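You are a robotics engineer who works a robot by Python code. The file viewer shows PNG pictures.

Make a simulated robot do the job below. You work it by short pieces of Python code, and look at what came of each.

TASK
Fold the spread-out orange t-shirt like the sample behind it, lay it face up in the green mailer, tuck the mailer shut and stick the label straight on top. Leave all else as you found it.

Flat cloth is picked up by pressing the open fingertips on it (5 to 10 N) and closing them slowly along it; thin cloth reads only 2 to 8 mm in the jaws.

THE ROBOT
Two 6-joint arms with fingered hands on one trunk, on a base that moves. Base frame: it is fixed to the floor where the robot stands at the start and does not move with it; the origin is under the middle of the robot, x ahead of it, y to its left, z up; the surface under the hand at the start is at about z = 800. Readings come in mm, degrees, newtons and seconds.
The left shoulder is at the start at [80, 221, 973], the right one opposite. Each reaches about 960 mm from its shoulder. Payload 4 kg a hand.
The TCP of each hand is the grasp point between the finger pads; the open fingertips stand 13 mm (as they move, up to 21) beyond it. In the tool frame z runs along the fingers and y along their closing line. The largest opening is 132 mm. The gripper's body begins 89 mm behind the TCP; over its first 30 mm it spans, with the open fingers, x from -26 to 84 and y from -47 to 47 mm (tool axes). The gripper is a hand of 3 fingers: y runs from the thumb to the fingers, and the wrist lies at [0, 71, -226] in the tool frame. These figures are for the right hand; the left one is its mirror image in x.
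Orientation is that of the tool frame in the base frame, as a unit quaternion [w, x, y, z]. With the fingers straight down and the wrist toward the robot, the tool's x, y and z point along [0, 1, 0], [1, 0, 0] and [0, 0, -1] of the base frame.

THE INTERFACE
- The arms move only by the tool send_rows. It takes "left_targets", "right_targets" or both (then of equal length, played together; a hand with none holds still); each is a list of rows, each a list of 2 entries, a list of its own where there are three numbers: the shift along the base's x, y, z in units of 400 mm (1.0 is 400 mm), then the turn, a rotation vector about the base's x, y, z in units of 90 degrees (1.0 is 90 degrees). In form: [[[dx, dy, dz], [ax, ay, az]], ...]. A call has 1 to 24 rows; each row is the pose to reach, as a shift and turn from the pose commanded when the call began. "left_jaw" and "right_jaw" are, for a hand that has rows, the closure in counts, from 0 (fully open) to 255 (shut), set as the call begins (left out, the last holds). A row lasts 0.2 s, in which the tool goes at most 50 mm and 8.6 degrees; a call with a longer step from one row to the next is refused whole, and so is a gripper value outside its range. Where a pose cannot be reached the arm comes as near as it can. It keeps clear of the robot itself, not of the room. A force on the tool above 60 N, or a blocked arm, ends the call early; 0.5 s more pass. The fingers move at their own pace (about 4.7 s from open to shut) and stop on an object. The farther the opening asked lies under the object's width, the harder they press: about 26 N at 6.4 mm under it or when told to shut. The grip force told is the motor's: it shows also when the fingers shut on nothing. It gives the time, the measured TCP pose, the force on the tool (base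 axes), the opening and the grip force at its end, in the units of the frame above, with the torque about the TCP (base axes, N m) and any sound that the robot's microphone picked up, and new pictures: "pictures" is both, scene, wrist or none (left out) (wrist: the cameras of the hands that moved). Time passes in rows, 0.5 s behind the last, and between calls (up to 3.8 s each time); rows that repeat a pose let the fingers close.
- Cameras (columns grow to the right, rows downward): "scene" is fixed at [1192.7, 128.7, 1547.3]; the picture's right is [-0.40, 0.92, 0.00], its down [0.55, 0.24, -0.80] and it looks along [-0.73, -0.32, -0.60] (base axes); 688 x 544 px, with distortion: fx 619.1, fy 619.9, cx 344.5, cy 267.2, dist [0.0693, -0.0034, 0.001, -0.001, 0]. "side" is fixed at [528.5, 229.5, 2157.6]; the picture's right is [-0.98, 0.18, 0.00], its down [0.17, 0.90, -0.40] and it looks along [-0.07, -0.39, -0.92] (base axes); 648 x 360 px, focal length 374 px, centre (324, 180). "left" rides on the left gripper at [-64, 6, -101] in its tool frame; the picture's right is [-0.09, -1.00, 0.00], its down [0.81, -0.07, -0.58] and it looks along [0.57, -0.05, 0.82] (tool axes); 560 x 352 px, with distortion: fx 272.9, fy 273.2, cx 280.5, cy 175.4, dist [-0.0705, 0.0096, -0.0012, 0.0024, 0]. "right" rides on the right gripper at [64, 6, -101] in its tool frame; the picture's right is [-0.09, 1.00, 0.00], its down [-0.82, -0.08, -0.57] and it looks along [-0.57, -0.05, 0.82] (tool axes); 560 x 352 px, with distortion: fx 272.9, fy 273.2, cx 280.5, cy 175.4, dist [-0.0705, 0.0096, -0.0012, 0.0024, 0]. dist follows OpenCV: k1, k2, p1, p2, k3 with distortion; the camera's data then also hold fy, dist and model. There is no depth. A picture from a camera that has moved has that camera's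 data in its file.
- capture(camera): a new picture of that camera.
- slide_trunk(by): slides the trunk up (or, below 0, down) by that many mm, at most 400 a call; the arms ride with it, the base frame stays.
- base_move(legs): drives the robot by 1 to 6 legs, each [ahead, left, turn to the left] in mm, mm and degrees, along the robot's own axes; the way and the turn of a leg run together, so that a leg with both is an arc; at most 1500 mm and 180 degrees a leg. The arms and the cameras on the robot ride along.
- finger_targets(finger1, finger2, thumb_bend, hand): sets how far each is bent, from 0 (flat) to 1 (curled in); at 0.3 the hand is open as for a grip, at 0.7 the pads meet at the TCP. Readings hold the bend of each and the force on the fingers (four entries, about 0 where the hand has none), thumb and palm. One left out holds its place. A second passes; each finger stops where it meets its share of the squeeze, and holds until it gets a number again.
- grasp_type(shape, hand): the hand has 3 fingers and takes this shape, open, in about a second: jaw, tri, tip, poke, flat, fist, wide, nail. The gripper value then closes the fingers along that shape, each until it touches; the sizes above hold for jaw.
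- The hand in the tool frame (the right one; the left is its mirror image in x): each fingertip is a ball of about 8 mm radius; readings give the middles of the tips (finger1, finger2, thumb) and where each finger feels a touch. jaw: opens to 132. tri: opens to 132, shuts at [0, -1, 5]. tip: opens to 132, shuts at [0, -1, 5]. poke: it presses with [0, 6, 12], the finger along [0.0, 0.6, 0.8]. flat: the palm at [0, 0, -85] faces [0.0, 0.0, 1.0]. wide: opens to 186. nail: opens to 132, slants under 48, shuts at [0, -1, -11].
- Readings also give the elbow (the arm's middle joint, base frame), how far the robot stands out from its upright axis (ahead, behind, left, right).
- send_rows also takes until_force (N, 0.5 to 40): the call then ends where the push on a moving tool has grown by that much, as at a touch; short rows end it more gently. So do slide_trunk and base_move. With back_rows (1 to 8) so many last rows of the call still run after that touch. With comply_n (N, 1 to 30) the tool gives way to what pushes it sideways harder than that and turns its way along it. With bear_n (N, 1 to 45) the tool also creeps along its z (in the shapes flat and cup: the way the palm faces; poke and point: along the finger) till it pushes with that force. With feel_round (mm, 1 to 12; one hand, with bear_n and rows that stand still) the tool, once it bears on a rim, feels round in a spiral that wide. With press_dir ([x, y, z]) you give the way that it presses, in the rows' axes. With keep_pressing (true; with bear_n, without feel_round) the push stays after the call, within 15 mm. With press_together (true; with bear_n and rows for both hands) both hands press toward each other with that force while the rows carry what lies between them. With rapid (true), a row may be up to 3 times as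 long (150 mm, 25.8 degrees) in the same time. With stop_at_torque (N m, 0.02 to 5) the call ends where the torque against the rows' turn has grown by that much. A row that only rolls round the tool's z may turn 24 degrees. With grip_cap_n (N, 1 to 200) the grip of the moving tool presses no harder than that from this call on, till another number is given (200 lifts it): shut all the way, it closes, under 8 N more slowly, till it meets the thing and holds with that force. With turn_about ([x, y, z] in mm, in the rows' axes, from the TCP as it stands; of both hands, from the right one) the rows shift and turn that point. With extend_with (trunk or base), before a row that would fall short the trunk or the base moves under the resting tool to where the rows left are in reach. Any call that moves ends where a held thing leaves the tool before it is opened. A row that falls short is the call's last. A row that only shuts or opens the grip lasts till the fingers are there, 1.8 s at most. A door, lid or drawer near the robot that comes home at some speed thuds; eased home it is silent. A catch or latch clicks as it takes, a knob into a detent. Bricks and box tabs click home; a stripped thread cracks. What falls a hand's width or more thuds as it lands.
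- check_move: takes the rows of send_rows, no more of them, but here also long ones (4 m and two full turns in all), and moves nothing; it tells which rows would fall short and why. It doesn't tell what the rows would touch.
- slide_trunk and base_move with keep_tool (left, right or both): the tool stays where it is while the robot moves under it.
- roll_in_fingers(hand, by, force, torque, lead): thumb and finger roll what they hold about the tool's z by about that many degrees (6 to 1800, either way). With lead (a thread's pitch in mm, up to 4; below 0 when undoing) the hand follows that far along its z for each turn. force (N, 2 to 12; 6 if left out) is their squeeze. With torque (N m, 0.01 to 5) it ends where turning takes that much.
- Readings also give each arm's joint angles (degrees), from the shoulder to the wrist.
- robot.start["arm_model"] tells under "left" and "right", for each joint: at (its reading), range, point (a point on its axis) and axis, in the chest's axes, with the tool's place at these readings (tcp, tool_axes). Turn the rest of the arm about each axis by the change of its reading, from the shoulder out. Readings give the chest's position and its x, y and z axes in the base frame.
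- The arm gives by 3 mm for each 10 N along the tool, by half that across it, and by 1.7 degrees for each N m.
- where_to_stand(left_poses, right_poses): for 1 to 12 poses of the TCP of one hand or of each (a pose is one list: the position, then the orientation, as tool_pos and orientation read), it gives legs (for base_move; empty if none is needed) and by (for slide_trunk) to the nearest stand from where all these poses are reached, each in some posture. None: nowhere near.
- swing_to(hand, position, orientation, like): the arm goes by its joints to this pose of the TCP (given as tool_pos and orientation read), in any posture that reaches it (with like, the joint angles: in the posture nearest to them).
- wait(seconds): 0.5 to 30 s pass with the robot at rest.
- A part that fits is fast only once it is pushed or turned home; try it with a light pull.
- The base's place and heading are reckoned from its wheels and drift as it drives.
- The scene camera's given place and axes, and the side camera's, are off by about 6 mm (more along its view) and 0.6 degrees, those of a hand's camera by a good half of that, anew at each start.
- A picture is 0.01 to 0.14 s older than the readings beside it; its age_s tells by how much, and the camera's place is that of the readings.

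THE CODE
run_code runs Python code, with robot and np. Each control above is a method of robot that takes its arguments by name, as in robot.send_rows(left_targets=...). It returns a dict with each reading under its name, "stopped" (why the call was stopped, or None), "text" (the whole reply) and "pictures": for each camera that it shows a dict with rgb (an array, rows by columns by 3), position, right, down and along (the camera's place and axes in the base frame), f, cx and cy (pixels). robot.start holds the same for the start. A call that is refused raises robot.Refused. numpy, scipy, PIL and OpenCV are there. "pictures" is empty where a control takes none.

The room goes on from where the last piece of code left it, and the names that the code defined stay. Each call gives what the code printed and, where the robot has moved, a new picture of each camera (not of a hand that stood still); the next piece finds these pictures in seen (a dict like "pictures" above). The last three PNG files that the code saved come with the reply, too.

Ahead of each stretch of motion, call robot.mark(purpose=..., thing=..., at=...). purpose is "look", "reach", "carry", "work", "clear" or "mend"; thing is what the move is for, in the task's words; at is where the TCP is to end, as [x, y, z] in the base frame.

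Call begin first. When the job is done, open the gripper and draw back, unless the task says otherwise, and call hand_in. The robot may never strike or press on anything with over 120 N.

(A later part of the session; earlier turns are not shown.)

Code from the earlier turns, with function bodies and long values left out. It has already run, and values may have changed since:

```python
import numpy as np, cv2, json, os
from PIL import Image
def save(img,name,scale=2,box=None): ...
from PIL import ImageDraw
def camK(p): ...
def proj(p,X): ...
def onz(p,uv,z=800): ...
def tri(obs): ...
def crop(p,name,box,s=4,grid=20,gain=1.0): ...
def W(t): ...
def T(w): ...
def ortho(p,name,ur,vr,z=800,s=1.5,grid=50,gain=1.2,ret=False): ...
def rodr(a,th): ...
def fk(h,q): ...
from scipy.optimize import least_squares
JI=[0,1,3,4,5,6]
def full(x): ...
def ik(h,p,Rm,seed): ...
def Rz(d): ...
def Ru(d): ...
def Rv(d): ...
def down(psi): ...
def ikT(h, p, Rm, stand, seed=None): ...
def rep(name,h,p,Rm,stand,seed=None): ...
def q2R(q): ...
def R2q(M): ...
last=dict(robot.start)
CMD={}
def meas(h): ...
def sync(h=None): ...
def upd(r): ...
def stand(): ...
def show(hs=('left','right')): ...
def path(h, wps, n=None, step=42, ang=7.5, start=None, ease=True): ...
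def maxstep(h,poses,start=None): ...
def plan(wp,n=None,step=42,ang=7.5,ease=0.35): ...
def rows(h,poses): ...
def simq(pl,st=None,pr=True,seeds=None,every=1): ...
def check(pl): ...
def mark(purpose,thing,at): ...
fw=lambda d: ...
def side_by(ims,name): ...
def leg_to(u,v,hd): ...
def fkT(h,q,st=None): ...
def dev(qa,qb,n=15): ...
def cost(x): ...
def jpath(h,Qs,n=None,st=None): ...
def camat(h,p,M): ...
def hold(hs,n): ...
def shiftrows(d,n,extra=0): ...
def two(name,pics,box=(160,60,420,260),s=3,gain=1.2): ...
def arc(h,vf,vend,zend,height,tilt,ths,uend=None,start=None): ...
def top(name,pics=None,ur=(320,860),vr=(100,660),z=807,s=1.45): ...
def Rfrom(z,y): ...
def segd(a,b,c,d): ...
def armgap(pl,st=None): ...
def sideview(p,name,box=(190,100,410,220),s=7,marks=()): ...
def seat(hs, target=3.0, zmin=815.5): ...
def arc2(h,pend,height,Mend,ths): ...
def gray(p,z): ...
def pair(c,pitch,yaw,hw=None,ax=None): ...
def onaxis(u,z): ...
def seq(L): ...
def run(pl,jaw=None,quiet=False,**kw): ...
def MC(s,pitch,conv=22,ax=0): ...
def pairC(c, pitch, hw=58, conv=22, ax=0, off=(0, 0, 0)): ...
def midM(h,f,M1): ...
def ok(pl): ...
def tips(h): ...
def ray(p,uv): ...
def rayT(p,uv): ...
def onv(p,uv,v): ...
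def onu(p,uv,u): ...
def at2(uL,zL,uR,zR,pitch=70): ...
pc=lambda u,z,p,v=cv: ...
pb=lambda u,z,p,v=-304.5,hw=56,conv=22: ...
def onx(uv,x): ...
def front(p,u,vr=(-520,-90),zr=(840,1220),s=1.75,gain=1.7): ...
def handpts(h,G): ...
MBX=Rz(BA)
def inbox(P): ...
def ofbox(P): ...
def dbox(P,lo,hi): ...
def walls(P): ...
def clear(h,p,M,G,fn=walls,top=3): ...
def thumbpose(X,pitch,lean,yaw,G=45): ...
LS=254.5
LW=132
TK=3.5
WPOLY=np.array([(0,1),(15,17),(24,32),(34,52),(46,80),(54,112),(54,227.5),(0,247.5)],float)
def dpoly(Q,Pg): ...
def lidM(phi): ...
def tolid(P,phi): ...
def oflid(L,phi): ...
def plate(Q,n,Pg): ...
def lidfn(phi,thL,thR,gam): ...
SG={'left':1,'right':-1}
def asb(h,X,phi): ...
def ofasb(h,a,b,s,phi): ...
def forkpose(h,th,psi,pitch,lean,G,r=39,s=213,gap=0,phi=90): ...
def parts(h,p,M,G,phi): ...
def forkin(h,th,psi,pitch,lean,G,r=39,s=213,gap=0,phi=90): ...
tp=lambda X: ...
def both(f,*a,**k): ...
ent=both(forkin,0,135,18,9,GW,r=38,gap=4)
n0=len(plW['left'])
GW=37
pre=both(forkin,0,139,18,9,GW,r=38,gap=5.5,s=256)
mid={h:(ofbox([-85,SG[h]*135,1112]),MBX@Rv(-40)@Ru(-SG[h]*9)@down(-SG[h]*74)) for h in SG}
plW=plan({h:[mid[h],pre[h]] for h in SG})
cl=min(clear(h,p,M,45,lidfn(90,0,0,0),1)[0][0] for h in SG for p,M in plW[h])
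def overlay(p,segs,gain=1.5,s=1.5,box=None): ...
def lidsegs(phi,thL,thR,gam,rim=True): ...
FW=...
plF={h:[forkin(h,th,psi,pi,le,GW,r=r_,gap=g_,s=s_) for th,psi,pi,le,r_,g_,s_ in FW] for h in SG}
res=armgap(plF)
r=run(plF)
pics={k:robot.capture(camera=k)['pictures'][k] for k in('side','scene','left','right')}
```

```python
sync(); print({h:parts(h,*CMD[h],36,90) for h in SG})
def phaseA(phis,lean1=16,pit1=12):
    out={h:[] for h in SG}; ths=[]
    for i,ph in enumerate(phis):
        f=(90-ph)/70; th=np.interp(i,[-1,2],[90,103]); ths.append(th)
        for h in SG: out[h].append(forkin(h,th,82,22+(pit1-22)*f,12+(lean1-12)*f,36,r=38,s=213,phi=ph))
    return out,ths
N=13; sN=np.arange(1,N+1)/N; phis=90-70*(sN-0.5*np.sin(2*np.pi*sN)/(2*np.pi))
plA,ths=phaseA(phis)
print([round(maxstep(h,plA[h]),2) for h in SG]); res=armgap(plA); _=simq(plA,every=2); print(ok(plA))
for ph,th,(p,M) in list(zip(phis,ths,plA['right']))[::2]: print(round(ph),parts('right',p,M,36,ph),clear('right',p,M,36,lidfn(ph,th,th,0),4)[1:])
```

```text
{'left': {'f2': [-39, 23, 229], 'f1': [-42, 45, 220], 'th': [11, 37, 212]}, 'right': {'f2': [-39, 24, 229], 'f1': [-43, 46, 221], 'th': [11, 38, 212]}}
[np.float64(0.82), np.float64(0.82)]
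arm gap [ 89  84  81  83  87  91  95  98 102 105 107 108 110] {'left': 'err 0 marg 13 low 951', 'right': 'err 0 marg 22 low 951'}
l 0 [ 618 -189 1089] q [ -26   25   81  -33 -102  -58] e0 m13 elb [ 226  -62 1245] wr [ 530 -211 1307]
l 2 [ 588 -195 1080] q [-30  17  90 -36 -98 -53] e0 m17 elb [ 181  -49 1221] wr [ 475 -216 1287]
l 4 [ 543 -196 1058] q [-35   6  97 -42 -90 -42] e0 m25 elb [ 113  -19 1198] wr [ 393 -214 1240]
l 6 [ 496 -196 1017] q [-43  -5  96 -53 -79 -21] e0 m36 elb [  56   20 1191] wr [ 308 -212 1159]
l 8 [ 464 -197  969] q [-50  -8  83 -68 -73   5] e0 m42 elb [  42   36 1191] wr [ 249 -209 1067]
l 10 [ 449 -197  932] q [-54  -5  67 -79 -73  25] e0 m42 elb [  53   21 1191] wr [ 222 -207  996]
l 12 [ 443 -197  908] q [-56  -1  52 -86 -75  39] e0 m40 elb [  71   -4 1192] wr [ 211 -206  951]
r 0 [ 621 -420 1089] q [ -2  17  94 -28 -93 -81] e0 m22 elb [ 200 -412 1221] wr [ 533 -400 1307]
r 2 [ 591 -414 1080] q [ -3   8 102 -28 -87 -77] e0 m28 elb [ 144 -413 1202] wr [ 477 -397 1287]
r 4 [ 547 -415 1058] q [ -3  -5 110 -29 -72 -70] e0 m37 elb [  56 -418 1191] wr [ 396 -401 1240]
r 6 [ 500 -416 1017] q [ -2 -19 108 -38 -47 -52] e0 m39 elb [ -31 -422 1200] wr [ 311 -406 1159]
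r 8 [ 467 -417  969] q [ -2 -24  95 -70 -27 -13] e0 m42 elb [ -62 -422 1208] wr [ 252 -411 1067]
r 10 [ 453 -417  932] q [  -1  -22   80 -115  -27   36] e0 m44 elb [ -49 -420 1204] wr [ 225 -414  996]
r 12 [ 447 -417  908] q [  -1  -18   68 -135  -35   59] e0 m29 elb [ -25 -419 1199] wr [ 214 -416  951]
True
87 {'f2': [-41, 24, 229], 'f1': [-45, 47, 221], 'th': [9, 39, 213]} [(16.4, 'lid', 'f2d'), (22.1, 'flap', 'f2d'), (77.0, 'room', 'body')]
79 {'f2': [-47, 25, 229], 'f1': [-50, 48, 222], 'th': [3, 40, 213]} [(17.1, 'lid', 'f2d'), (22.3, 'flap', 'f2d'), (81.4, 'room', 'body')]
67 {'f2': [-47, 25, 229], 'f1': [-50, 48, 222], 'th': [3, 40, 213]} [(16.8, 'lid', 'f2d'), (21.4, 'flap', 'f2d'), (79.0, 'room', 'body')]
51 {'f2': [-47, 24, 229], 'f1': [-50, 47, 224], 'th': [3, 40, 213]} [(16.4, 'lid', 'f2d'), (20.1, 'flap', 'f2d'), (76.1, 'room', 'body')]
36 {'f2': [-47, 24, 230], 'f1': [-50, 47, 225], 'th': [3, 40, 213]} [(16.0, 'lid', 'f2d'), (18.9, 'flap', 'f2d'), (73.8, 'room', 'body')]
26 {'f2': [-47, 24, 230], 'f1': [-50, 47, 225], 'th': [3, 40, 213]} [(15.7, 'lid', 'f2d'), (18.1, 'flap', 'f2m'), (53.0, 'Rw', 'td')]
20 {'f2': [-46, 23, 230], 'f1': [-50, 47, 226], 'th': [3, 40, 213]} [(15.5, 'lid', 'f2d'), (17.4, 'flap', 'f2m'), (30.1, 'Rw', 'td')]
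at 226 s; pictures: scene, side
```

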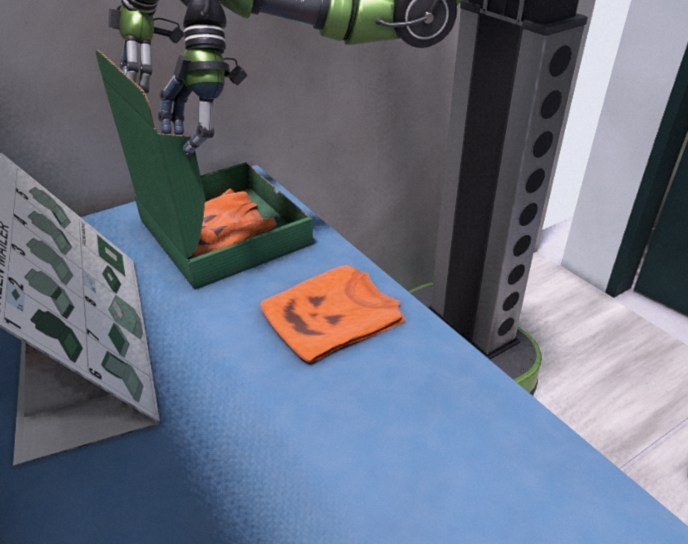

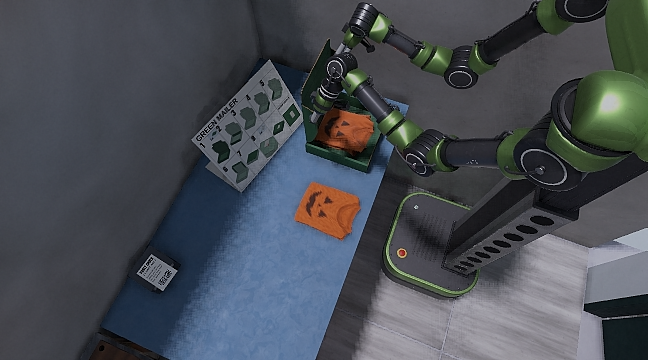

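```python
N=12; sN=np.arange(1,N+1)/N; phis=90-56*(sN-0.5*np.sin(2*np.pi*sN)/(2*np.pi))
plA,ths=phaseA(phis,pit1=10); assert ok(plA)
mark('work','green mailer: close the lid',plA['right'][-1][0])
r=run(plA); print([l for l in r['text'].split('\n') if 'finger forces' in l or 'touch' in l])
def look(phi,thL,thR,gam,hands=('left','right')):
    global pics
    pics={k:robot.capture(camera=k)['pictures'][k] for k in('side','scene','left','right')}
    side_by([overlay(pics[k],lidsegs(phi,thL,thR,gam),s=1.45 if len(hands)>1 else 2.4) for k in hands],'c.png')
    side_by([overlay(pics['scene'],[],1.3,4.2,(130,80,370,310)),overlay(pics['side'],[],1.6,5.4,(290,40,400,190))],'b.png')
look(34,103,103,0)
```

```text
left p [ 458.8 -196.4  962.2] y [-0.18 -0.96  0.23] z [ 0.9  -0.25 -0.36] F [ 3.6 -1.6 -0.8] gap 36.0 gf 0.0 q [-50  -8  81 -68 -72   7]
right p [ 463.6 -416.3  962.4] y [-0.2   0.95  0.22] z [ 0.89  0.27 -0.36] F [-1.4  2.3 -1.7] gap 36.6 gf 0.0 q [ -2 -23  93 -75 -26  -8]
stopped: None | clock 229.1 | stand [-3.090e+01 -1.969e+02  2.000e-01  5.944e+02]
['left_finger forces: [0.0, 0.0, 0.0, 0.1, 0.1, 0.0]', 'right_finger forces: [0.0, 0.1, 0.0, 0.1, 0.1, 0.0]']
at 229 s; pictures: scene, right, left, side, c.png, b.png
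```

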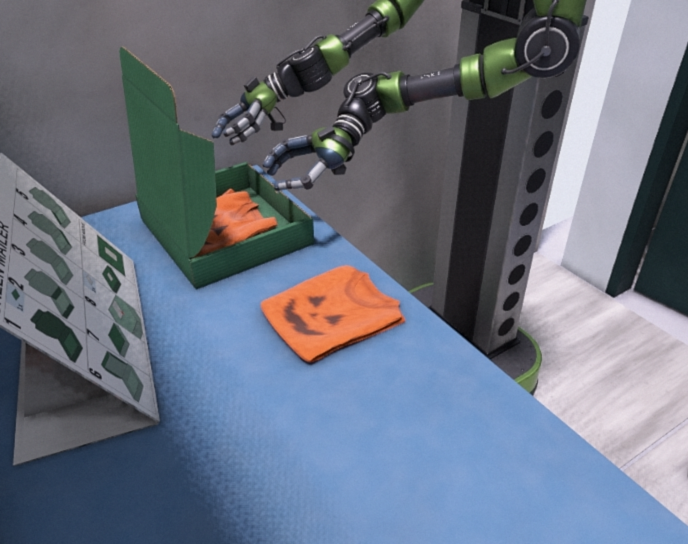

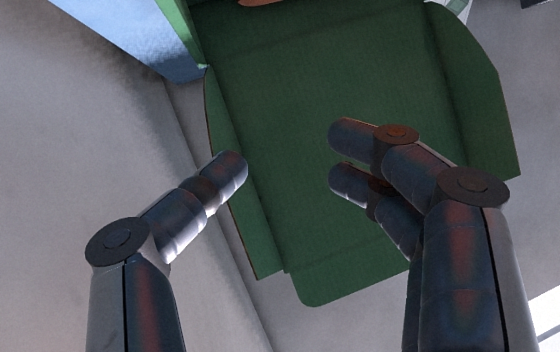

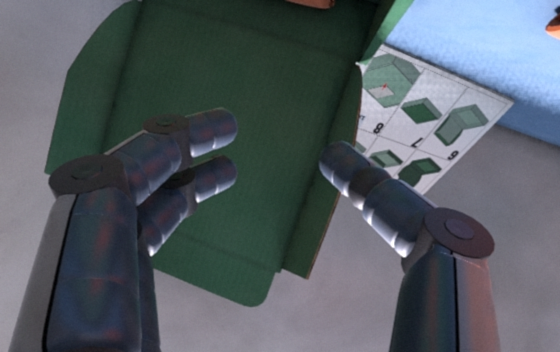

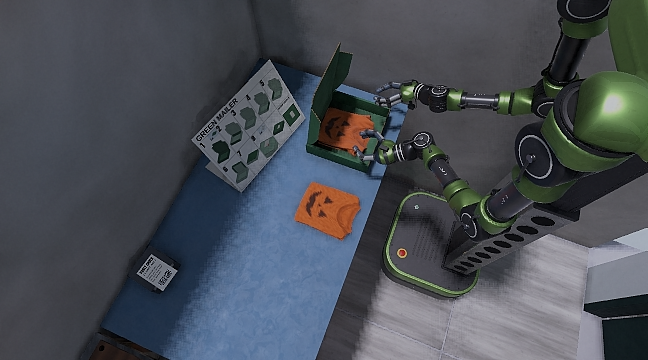

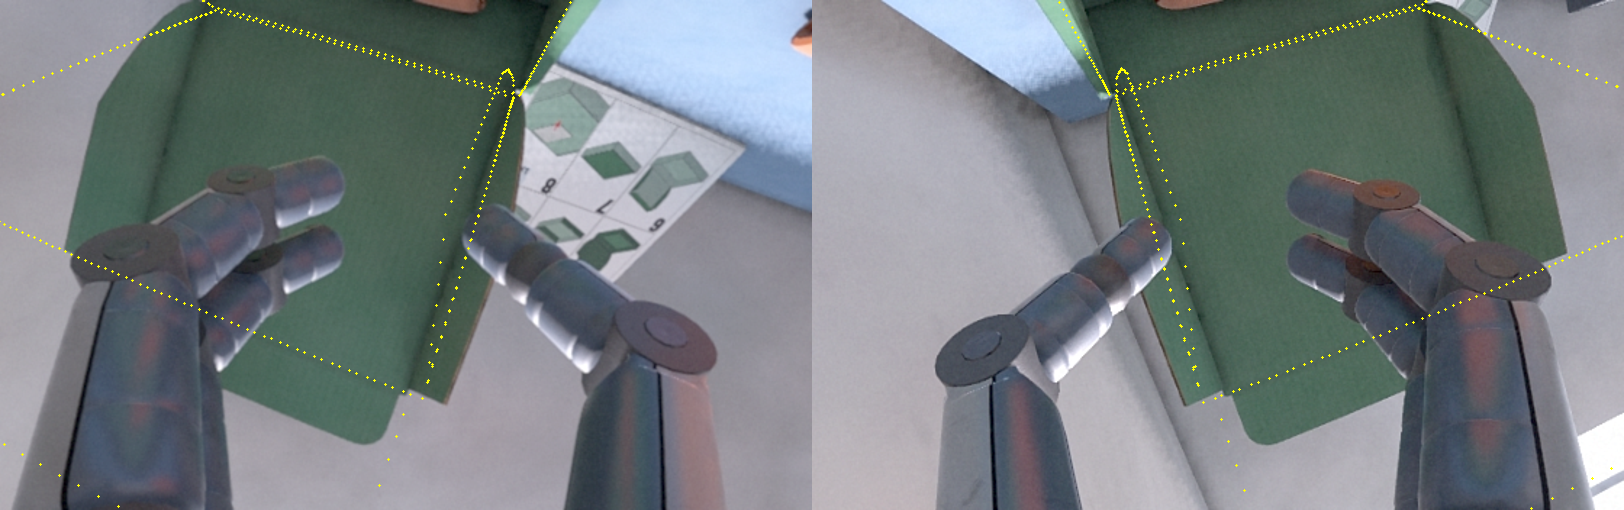

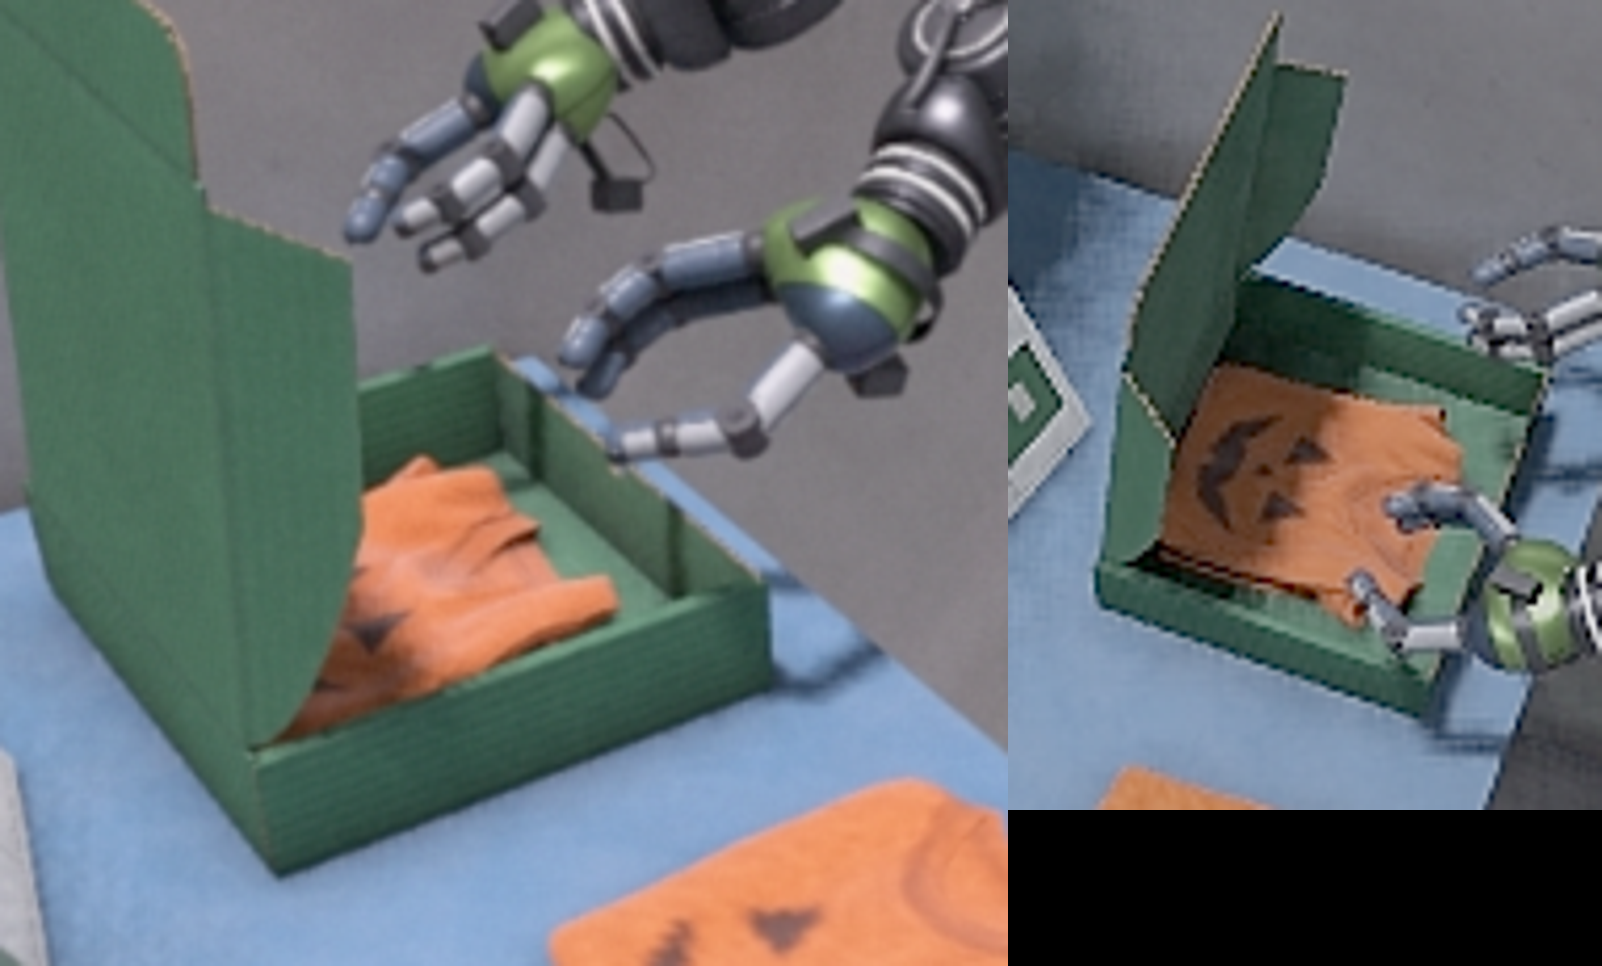

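```python
PD=pics
print([l for l in r['text'].split('\n') if not any(k in l for k in('joint','chest','tips','bend','shape','elbow'))])
crop(PD['right'],'a.png',(180,0,560,330),3.8,20,1.7)
crop(PD['left'],'c.png',(0,0,380,330),3.8,20,1.7)
```

```text
['clock: 229.1', 'left_tool_pos: [285.0, -409.7, 962.2]', 'left_orientation: [0.29, 0.789, -0.238, 0.486]', 'left_force: [2.2, -3.3, -0.8]', 'left_torque: [0.09, -0.05, 0.08]', 'left_finger_gap: 36.0', 'left_grasp_force: 0.0', 'left_finger forces: [0.0, 0.0, 0.0, 0.1, 0.1, 0.0]', 'right_tool_pos: [172.5, -598.7, 962.4]', 'right_orientation: [0.567, 0.204, 0.798, -0.006]', 'right_force: [0.0, 2.7, -1.7]', 'right_torque: [-0.25, -0.27, -0.27]', 'right_finger_gap: 36.6', 'right_grasp_force: 0.0', 'right_finger forces: [0.0, 0.1, 0.0, 0.1, 0.1, 0.0]', 'trunk travel left (down, up): [-820.0, 20.0]', 'robot x, y, heading: [-128.2, -148.7, -31.6]', 'stands out: [520.0, 290.0, 320.0, 300.0]']
at 229 s; pictures: a.png, c.png
```

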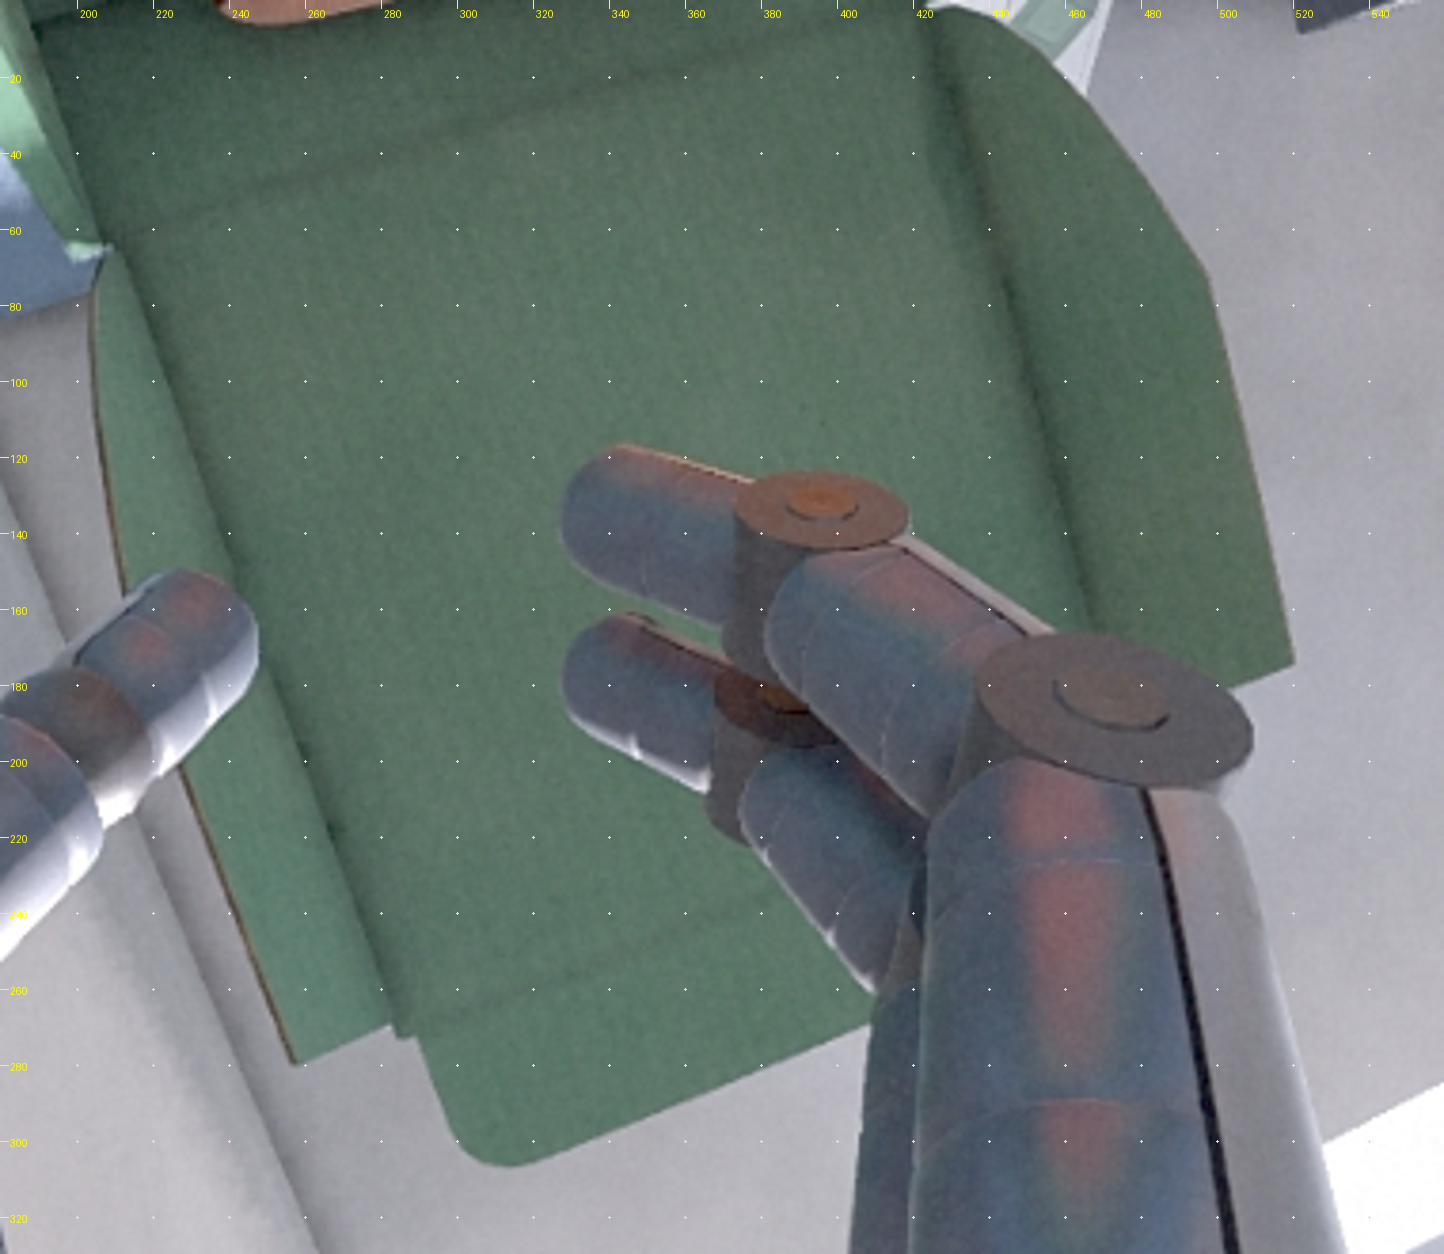

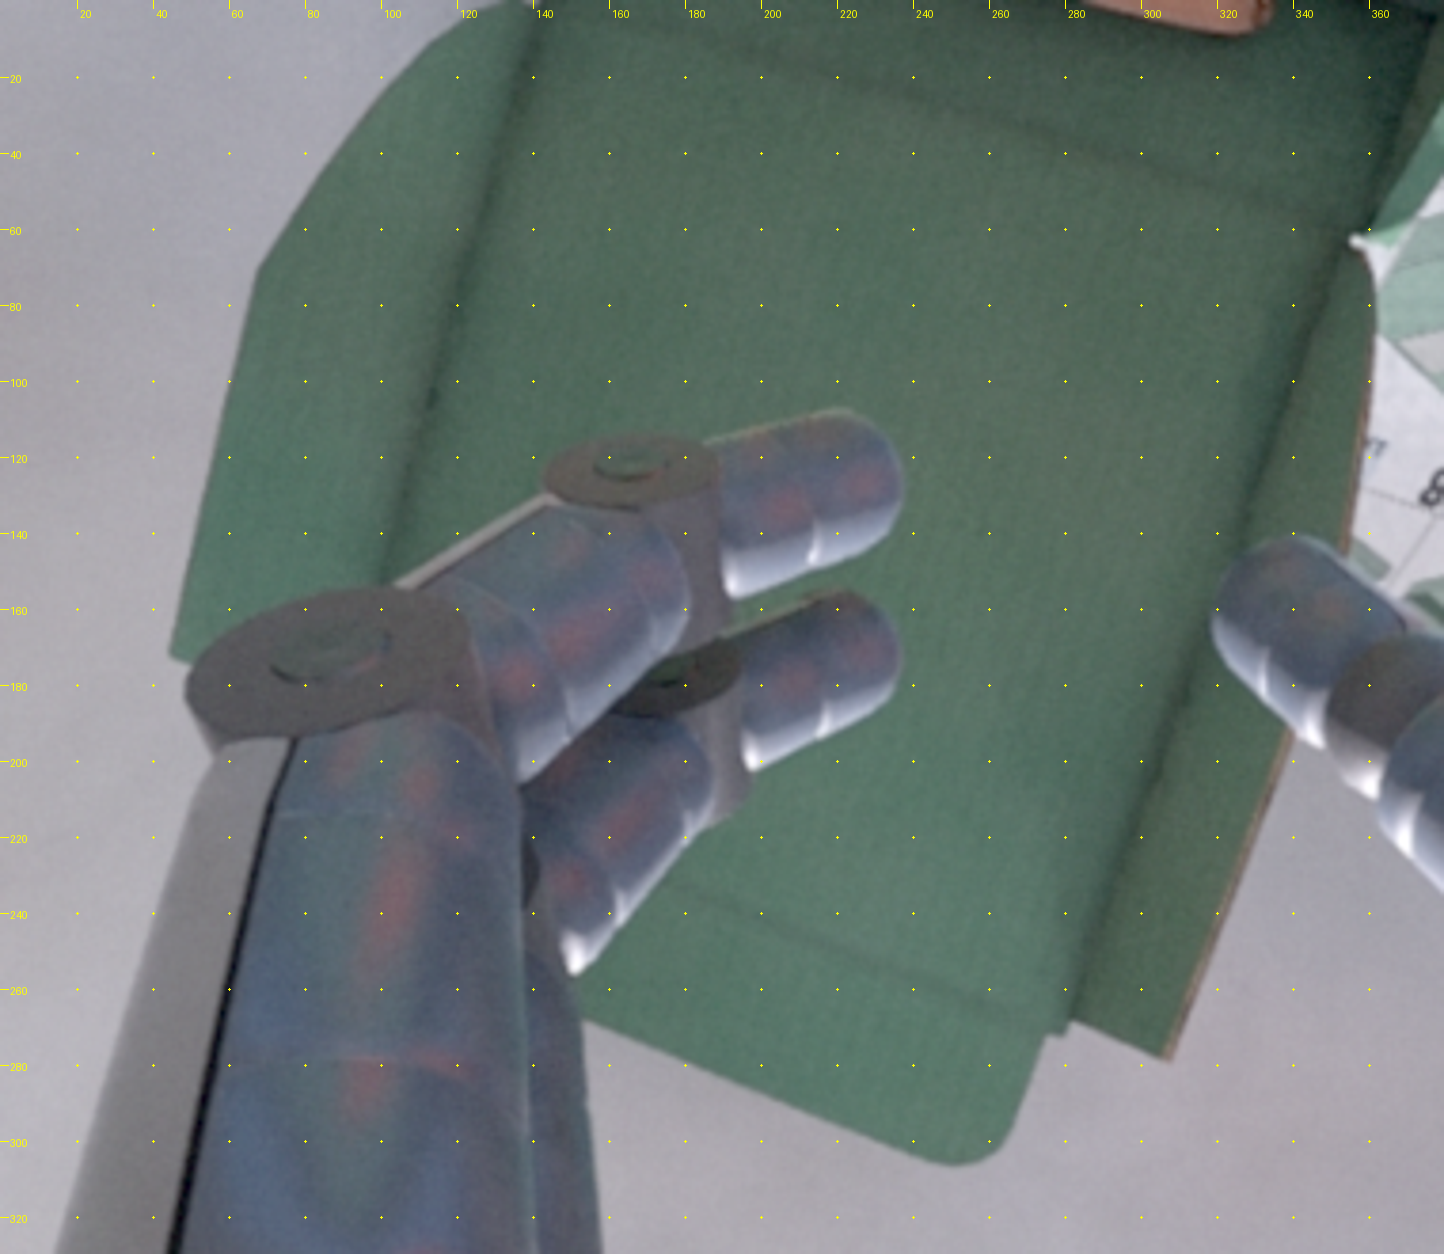

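```python
def wpt(h,th,a,s_,phi): t=np.radians(th); return ofasb(h,a*np.cos(t),a*np.sin(t),s_,phi)
def resid(x):
    phi,tl,tr=x; o=[]
    for cam,X,uv in(('right',oflid((LS,-LW,0),phi),(284.5,272.5)),('left',oflid((LS,LW,0),phi),(280,271.5)),
                    ('right',wpt('right',tr,54,227.5,phi),(258,279)),('left',wpt('right',tr,54,227.5,phi),(44,172)),('left',wpt('right',tr,54,112,phi),(67,72)),
                    ('left',wpt('left',tl,54,227.5,phi),(306,278)),('right',wpt('left',tl,54,227.5,phi),(520,174)),('right',wpt('left',tl,54,112,phi),(498,73))):
        o+=list(proj(PD[cam],W(X))-uv)
    return o
f=least_squares(resid,[80,70,70]); print(f.x.round(1),np.round(f.fun,1))
X,e=tri([(PD['left'],(306,278)),(PD['right'],(520,174))]); print('L tip',T(X).round(1),e)
X,e=tri([(PD['left'],(44,172)),(PD['right'],(258,279))]); print('R tip',T(X).round(1),e)
side_by([overlay(PD[k],lidsegs(f.x[0],f.x[1],f.x[2],0),s=1.45) for k in('left','right')],'c.png')
overlay(PD['scene'],lidsegs(f.x[0],f.x[1],f.x[2],0),1.3,4,(80,20,340,300)).save('b.png')
```

```text
[81.1 61.7 62.9] [-2.1  3.5 -1.4  4.9 -2.7  0.3  1.1  0.7  6.   2.5  0.6  1.9  1.9  0.5
 -3.2  1.6]
L tip [ 586.  -148.2 1084.1] [0.1, 0.1]
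R tip [ 584.7 -458.3 1082.4] [0.4, 0.4]
at 229 s; pictures: c.png, b.png
```

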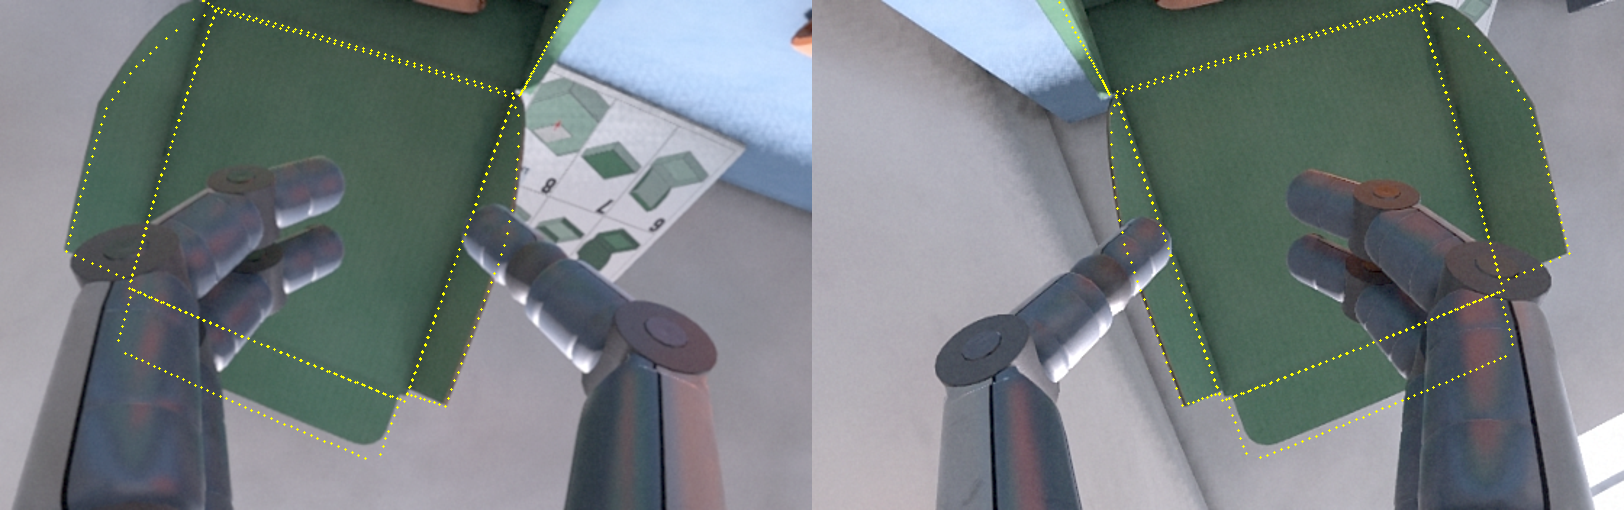

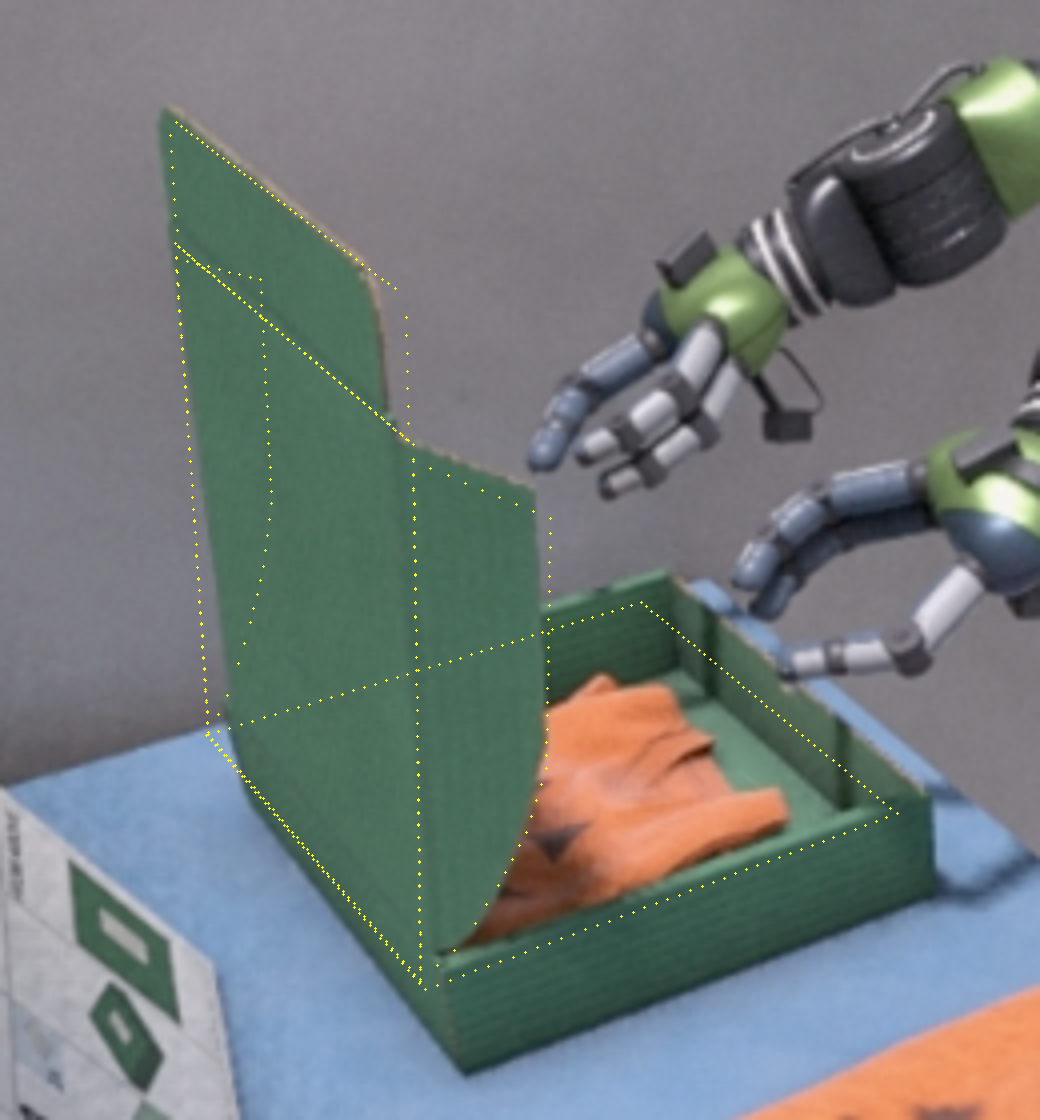

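```python
def wingview(p,h,th,phi,s=4):
    aa=np.arange(-10,70,1/s); ss=np.arange(265,-15,-1/s); t=np.radians(th)
    Lg=np.stack(np.broadcast_arrays(ss[None,:],SG[h]*(LW+aa[:,None]*np.cos(t)),aa[:,None]*np.sin(t)),-1)
    uv=proj(p,W(oflid(Lg,phi))).astype(np.float32); img=cv2.remap(p['rgb'],uv[...,0],uv[...,1],cv2.INTER_CUBIC)
    im=Image.fromarray(np.clip((img/255.)**(1/1.7)*255,0,255).astype(np.uint8)); d=ImageDraw.Draw(im)
    for s_ in range(0,261,10):
        for a in range(0,61,10): x,y=(265-s_)*s,(a+10)*s; d.ellipse([x-1,y-1,x+1,y+1],fill=(255,255,0))
        if s_%20==0: d.text(((265-s_)*s-6,2),str(s_),fill=(255,255,0))
    return im
A_=wingview(PD['right'],'left',62,81); B_=wingview(PD['left'],'right',63,81)
im=Image.new('RGB',(A_.width,A_.height*2));im.paste(A_,(0,0));im.paste(B_,(0,A_.height));im.save('a.png')
for g in(-6,-3,0):
    gg=np.radians(g); print(g,[proj(PD['right'],W(oflid((LS+r_*np.cos(gg),-60,r_*np.sin(gg)),81))).round(1).tolist() for r_ in(54,58)])
```

```text
-6 [[350.9, 292.8], [351.7, 295.5]]
-3 [[351.8, 294.0], [352.7, 296.8]]
0 [[352.6, 295.1], [353.6, 298.0]]
at 229 s; pictures: a.png
```

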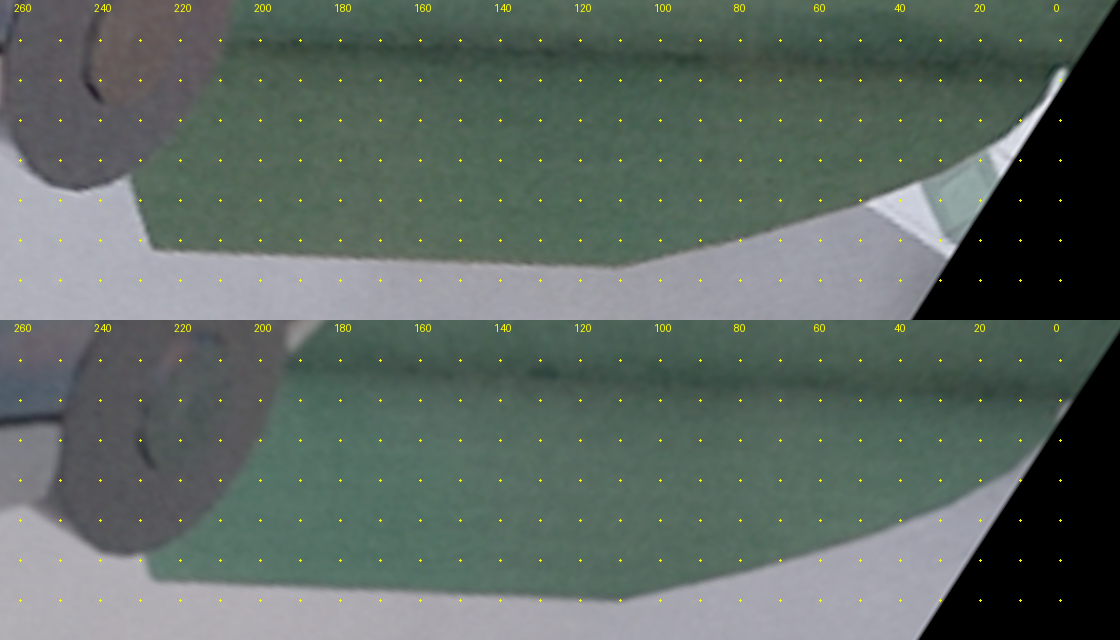

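```python
WPOLY=np.array([(0,0),(10,7),(20,24),(34,55),(44,85),(53,110),(53,227),(0,247)],float)
sync(); PH=81.5; st=stand()
def flappose(gam,pitch,psi=20,lean=4,G=40,r=41,gap=0,y=-75,phi=PH):
    g=np.radians(gam); o=8+TK+gap
    X=oflid((LS+r*np.cos(g)+o*np.sin(g),y,r*np.sin(g)-o*np.cos(g)),phi)
    M=MBX@Rv(-pitch)@Ru(lean)@down(psi)
    return X-M@[0,G/2+8,5],M
def tipsl(h,p,M,G,phi):
    sg=SG[h]; return {k:tolid(p+M@np.array(v,float),phi).round().astype(int).tolist() for k,v in(('f2',(12*sg,G/2+8,5)),('f1',(-12*sg,G/2+8,5)),('th',(0,-G/2-9,4)))}
q=full([0,20,90,0,-90,-30])
for gam,pitch,gap,r_ in((0,56,9,74),(0,56,9,42),(0,56,5,41),(30,56,0,41),(60,56,0,41),(90,54,0,41),(110,52,0,40),(125,50,0,39)):
    p,M=flappose(gam,pitch,psi=0,gap=gap,r=r_,G=50); q,e,m,pts=ikT('right',p,M,st,q)
    print(gam,tipsl('right',p,M,50,PH),clear('right',p,M,50,lidfn(PH,62,62,gam),3),q[JI].round().astype(int),'m%.0f'%m)
M=CMD['left'][1]
for s_ in(180,):
    Mb=MBX@Rv(-72)@Ru(-16)@down(-85)
    pb_=oflid((s_,85,8+1.5),PH)-Mb@[0,-27,4]
    print(tipsl('left',pb_,Mb,36,PH),clear('left',pb_,Mb,36,lidfn(PH,62,62,110),4)); rep('brace','left',pb_,Mb,st,np.array(last['left_joint angles'],float))
```

```text
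0 {'f2': [328, -87, -21], 'f1': [329, -63, -20], 'th': [280, -75, 26]} [(15.3, 'flap', 'f1d'), (27.9, 'lid', 'td'), (62.5, 'Rwing', 'td')] [  -2   12  110    3 -106    0] m9
0 {'f2': [296, -87, -21], 'f1': [297, -63, -20], 'th': [248, -75, 26]} [(-0.2, 'flap', 'f1d'), (17.5, 'lid', 'td'), (54.4, 'Rwing', 'td')] [  -2   10  106    3 -100    0] m15
0 {'f2': [295, -87, -17], 'f1': [296, -63, -16], 'th': [247, -75, 30]} [(-4.1, 'flap', 'f1d'), (21.5, 'lid', 'td'), (56.1, 'Rwing', 'td')] [  -2   10  106    3 -100    0] m15
30 {'f2': [295, -87, 10], 'f1': [296, -63, 11], 'th': [247, -75, 57]} [(-0.3, 'flap', 'f1d'), (33.9, 'lid', 'f2d'), (58.7, 'Rwing', 'f2d')] [  -3    6  111    3 -101    0] m14
60 {'f2': [284, -87, 29], 'f1': [286, -63, 30], 'th': [236, -75, 76]} [(-0.2, 'flap', 'f2d'), (33.7, 'lid', 'f2d'), (57.4, 'Rwing', 'f2d')] [ -3   2 112   3 -99   0] m16
90 {'f2': [265, -87, 40], 'f1': [267, -63, 42], 'th': [219, -75, 89]} [(-0.6, 'flap', 'f2d'), (33.9, 'lid', 'f2d'), (54.8, 'Rwing', 'f2d')] [ -3   1 111   3 -99   0] m16
110 {'f2': [251, -87, 41], 'f1': [252, -63, 42], 'th': [206, -75, 91]} [(-0.8, 'flap', 'f2d'), (32.9, 'lid', 'f2d'), (51.7, 'Rwing', 'f2d')] [ -3   2 109   3 -99   0] m16
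125 {'f2': [241, -87, 38], 'f1': [242, -63, 39], 'th': [198, -75, 89]} [(-0.8, 'flap', 'f2d'), (30.0, 'lid', 'f2d'), (49.6, 'Rwing', 'f2d')] [  -3    4  106    3 -100    0] m15
{'f2': [201, 35, 14], 'f1': [180, 33, 25], 'th': [180, 85, 9]} [(-0.2, 'flap', 'f2m'), (1.5, 'lid', 'td'), (26.4, 'Lwing', 'td'), (145.6, 'Lw', 'cam')]
brace     l q [-38  12  71 -71 -64  -6] err 0 marg 51 elb [ 137  -46 1208] wr [ 400 -253 1129]
at 229 s; pictures: none, as the robot has not moved
```

```python
GF=50
Mb=MBX@Rv(-76)@Ru(-14)@down(-85)
def brace(s_,b_,y=85): return oflid((s_,y,b_),PH)-Mb@[0,-27,4],Mb
r_top=flappose(0,56,psi=0,gap=11,r=76,G=GF)
r_mid=(np.array([545,-398,1125.]),MBX@Rv(-62)@Ru(8)@down(30))
pl1=plan({'right':[r_mid,r_top],'left':[brace(172,60,95),brace(174,14)]})
for r_,g_,b_ in((62,11,12),(49,11,10.5),(43,9,9.5)):
    pl1['right'].append(flappose(0,56,psi=0,gap=g_,r=r_,G=GF)); pl1['left'].append(brace(174,b_))
n1=len(pl1['left'])
FA=[(4,56,3,42),(16,56,0,42),(31,56,0,41),(47,56,0,41),(63,55,0,41),(79,54,0,41),(94,53,0,40),(108,52,0,39),(119,51,0,38),(127,50,0,37),(129,50,0,37)]
LB=[(174,9.5,85),(174,9.5,85),(174,9.5,85),(174,9.5,85),(174,9.5,85),(173,10,85),(169,16,85),(160,30,86),(151,48,90),(146,64,96),(144,72,100)]
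for (g,pi,gap,r_),lb in zip(FA,LB):
    pl1['right'].append(flappose(g,pi,psi=0,gap=gap,r=r_,G=GF)); pl1['left'].append(brace(*lb))
print(n1,len(pl1['left']),[round(maxstep(h,pl1[h]),2) for h in SG]); res=armgap(pl1); print(ok(pl1))
gs=[0]*n1+[f[0] for f in FA]
print('R',[clear('right',p,M,GF,lidfn(PH,62,62,g),1)[0][:2] for g,(p,M) in zip(gs,pl1['right'])])
print('L',[clear('left',p,M,36,lidfn(PH,62,62,g),2)[0 if i<n1 else 1][:2] for i,(g,(p,M)) in enumerate(zip(gs,pl1['left']))])
print([x[0][[4,5,6]].round().astype(int).tolist() for x in res['right']][:n1])
```

```text
17 28 [np.float64(0.42), np.float64(0.97)]
arm gap [ 98  94  91  93  98 100  89  85  87  94 102 109 115 114 104  96  92  91
  86  79  69  61  54  54  64  80  89  94] {'right': 'err 0 marg 9 low 1079', 'left': 'err 0 marg 43 low 1064'}
True
R [(76.3, 'room'), (79.0, 'room'), (82.4, 'room'), (86.7, 'room'), (92.0, 'room'), (84.5, 'Rwing'), (74.1, 'Rwing'), (62.1, 'flap'), (43.2, 'flap'), (24.8, 'flap'), (10.2, 'flap'), (4.8, 'flap'), (8.8, 'flap'), (15.5, 'flap'), (10.7, 'flap'), (4.7, 'flap'), (0.3, 'flap'), (-3.4, 'flap'), (-3.1, 'flap'), (-0.2, 'flap'), (-0.0, 'flap'), (-0.2, 'flap'), (-0.5, 'flap'), (-0.6, 'flap'), (-0.8, 'flap'), (-0.8, 'flap'), (-0.8, 'flap'), (-0.8, 'flap')]
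L [(86.1, 'front'), (86.0, 'front'), (86.6, 'front'), (88.1, 'front'), (88.7, 'Lwing'), (77.6, 'Lwing'), (67.4, 'Lwing'), (59.8, 'Lwing'), (53.5, 'Lwing'), (47.8, 'Lwing'), (35.8, 'lid'), (24.6, 'lid'), (14.9, 'lid'), (6.0, 'lid'), (4.0, 'lid'), (2.5, 'lid'), (1.5, 'lid'), (28.9, 'Lwing'), (28.9, 'Lwing'), (28.9, 'Lwing'), (28.9, 'Lwing'), (28.9, 'Lwing'), (29.1, 'Lwing'), (29.8, 'flap'), (32.6, 'flap'), (41.5, 'flap'), (50.8, 'Lwing'), (54.6, 'flap')]
[[-62, -30, -18], [-53, -34, -24], [-45, -40, -28], [-37, -47, -31], [-31, -56, -32], [-25, -65, -32], [-20, -74, -30], [-15, -83, -27], [-11, -90, -22], [-8, -96, -17], [-5, -100, -12], [-2, -103, -8], [0, -105, -4], [3, -106, 0], [3, -104, 0], [3, -101, 0], [3, -100, 0]]
at 229 s; pictures: scene, side
```

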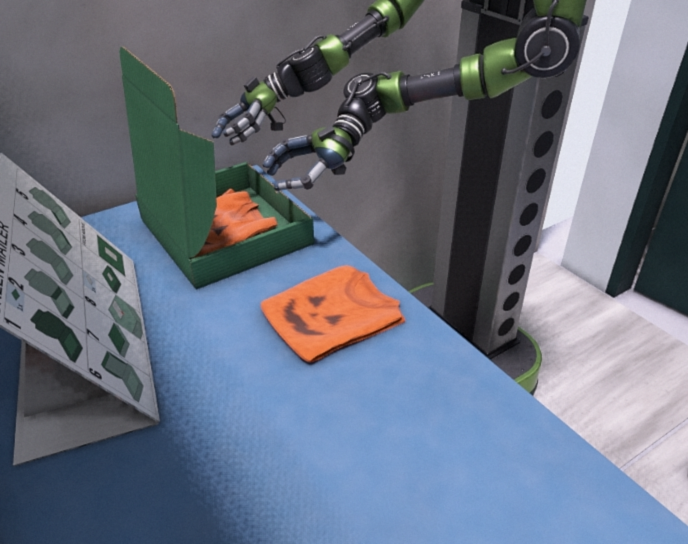

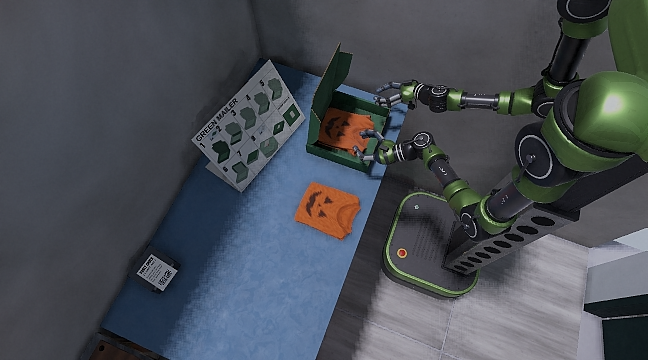

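```python
r_top=flappose(0,56,psi=0,gap=11,r=80,G=GF)
r_mid=(np.array([548,-398,1142.]),MBX@Rv(-62)@Ru(8)@down(28))
pl1=plan({'right':[r_mid,r_top],'left':[brace(172,60,95),brace(174,14)]})
for r_,g_,b_ in((66,11,12),(51,11,10.5),(43,9,9.5)):
    pl1['right'].append(flappose(0,56,psi=0,gap=g_,r=r_,G=GF)); pl1['left'].append(brace(174,b_))
print([clear('right',p,M,GF,lidfn(PH,62,62,0),1)[0][0] for p,M in pl1['right']]); assert ok(pl1)
mark('reach','green mailer: tuck flap',pl1['right'][-1][0])
r=run(pl1,jaw={'right':159}); print([l for l in r['text'].split('\n') if 'finger forces' in l or 'touch' in l])
look(PH,62,62,0)
overlay(pics['scene'],[],1.3,4,(60,0,340,300)).save('b.png')
```

```text
[76.1, 78.6, 81.8, 85.9, 91.1, 83.0, 73.6, 60.9, 42.7, 27.0, 15.9, 12.0, 14.4, 15.5, 12.3, 5.6, 0.3]
right p [ 624.3 -379.4 1139.4] y [0.56 0.01 0.83] z [ 0.82  0.08 -0.56] F [-0.1  1.9 -1. ] gap 50.1 gf 0.1 q [  -3   10  106    2 -100    0]
left p [ 623.9 -245.  1042.4] y [-0.2  -0.97  0.14] z [ 0.95 -0.23 -0.23] F [ 2.6 -2.  -1.2] gap 36.0 gf 0.0 q [-40  13  65 -78 -65   4]
stopped: None | clock 232.9 | stand [-2.880e+01 -1.974e+02  2.000e-01  5.944e+02]
['left_finger forces: [0.0, 0.0, 0.1, 0.0, 0.9, 0.0]', 'left_touch: [-, -, [4.8, -29.8, 15.1]]', 'right_finger forces: [0.5, 0.0, 0.0, 0.0, 0.1, 0.1]', 'right_touch: [[12.6, 35.6, -10.5], -, -]']
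at 233 s; pictures: scene, right, left, side, c.png, b.png
```

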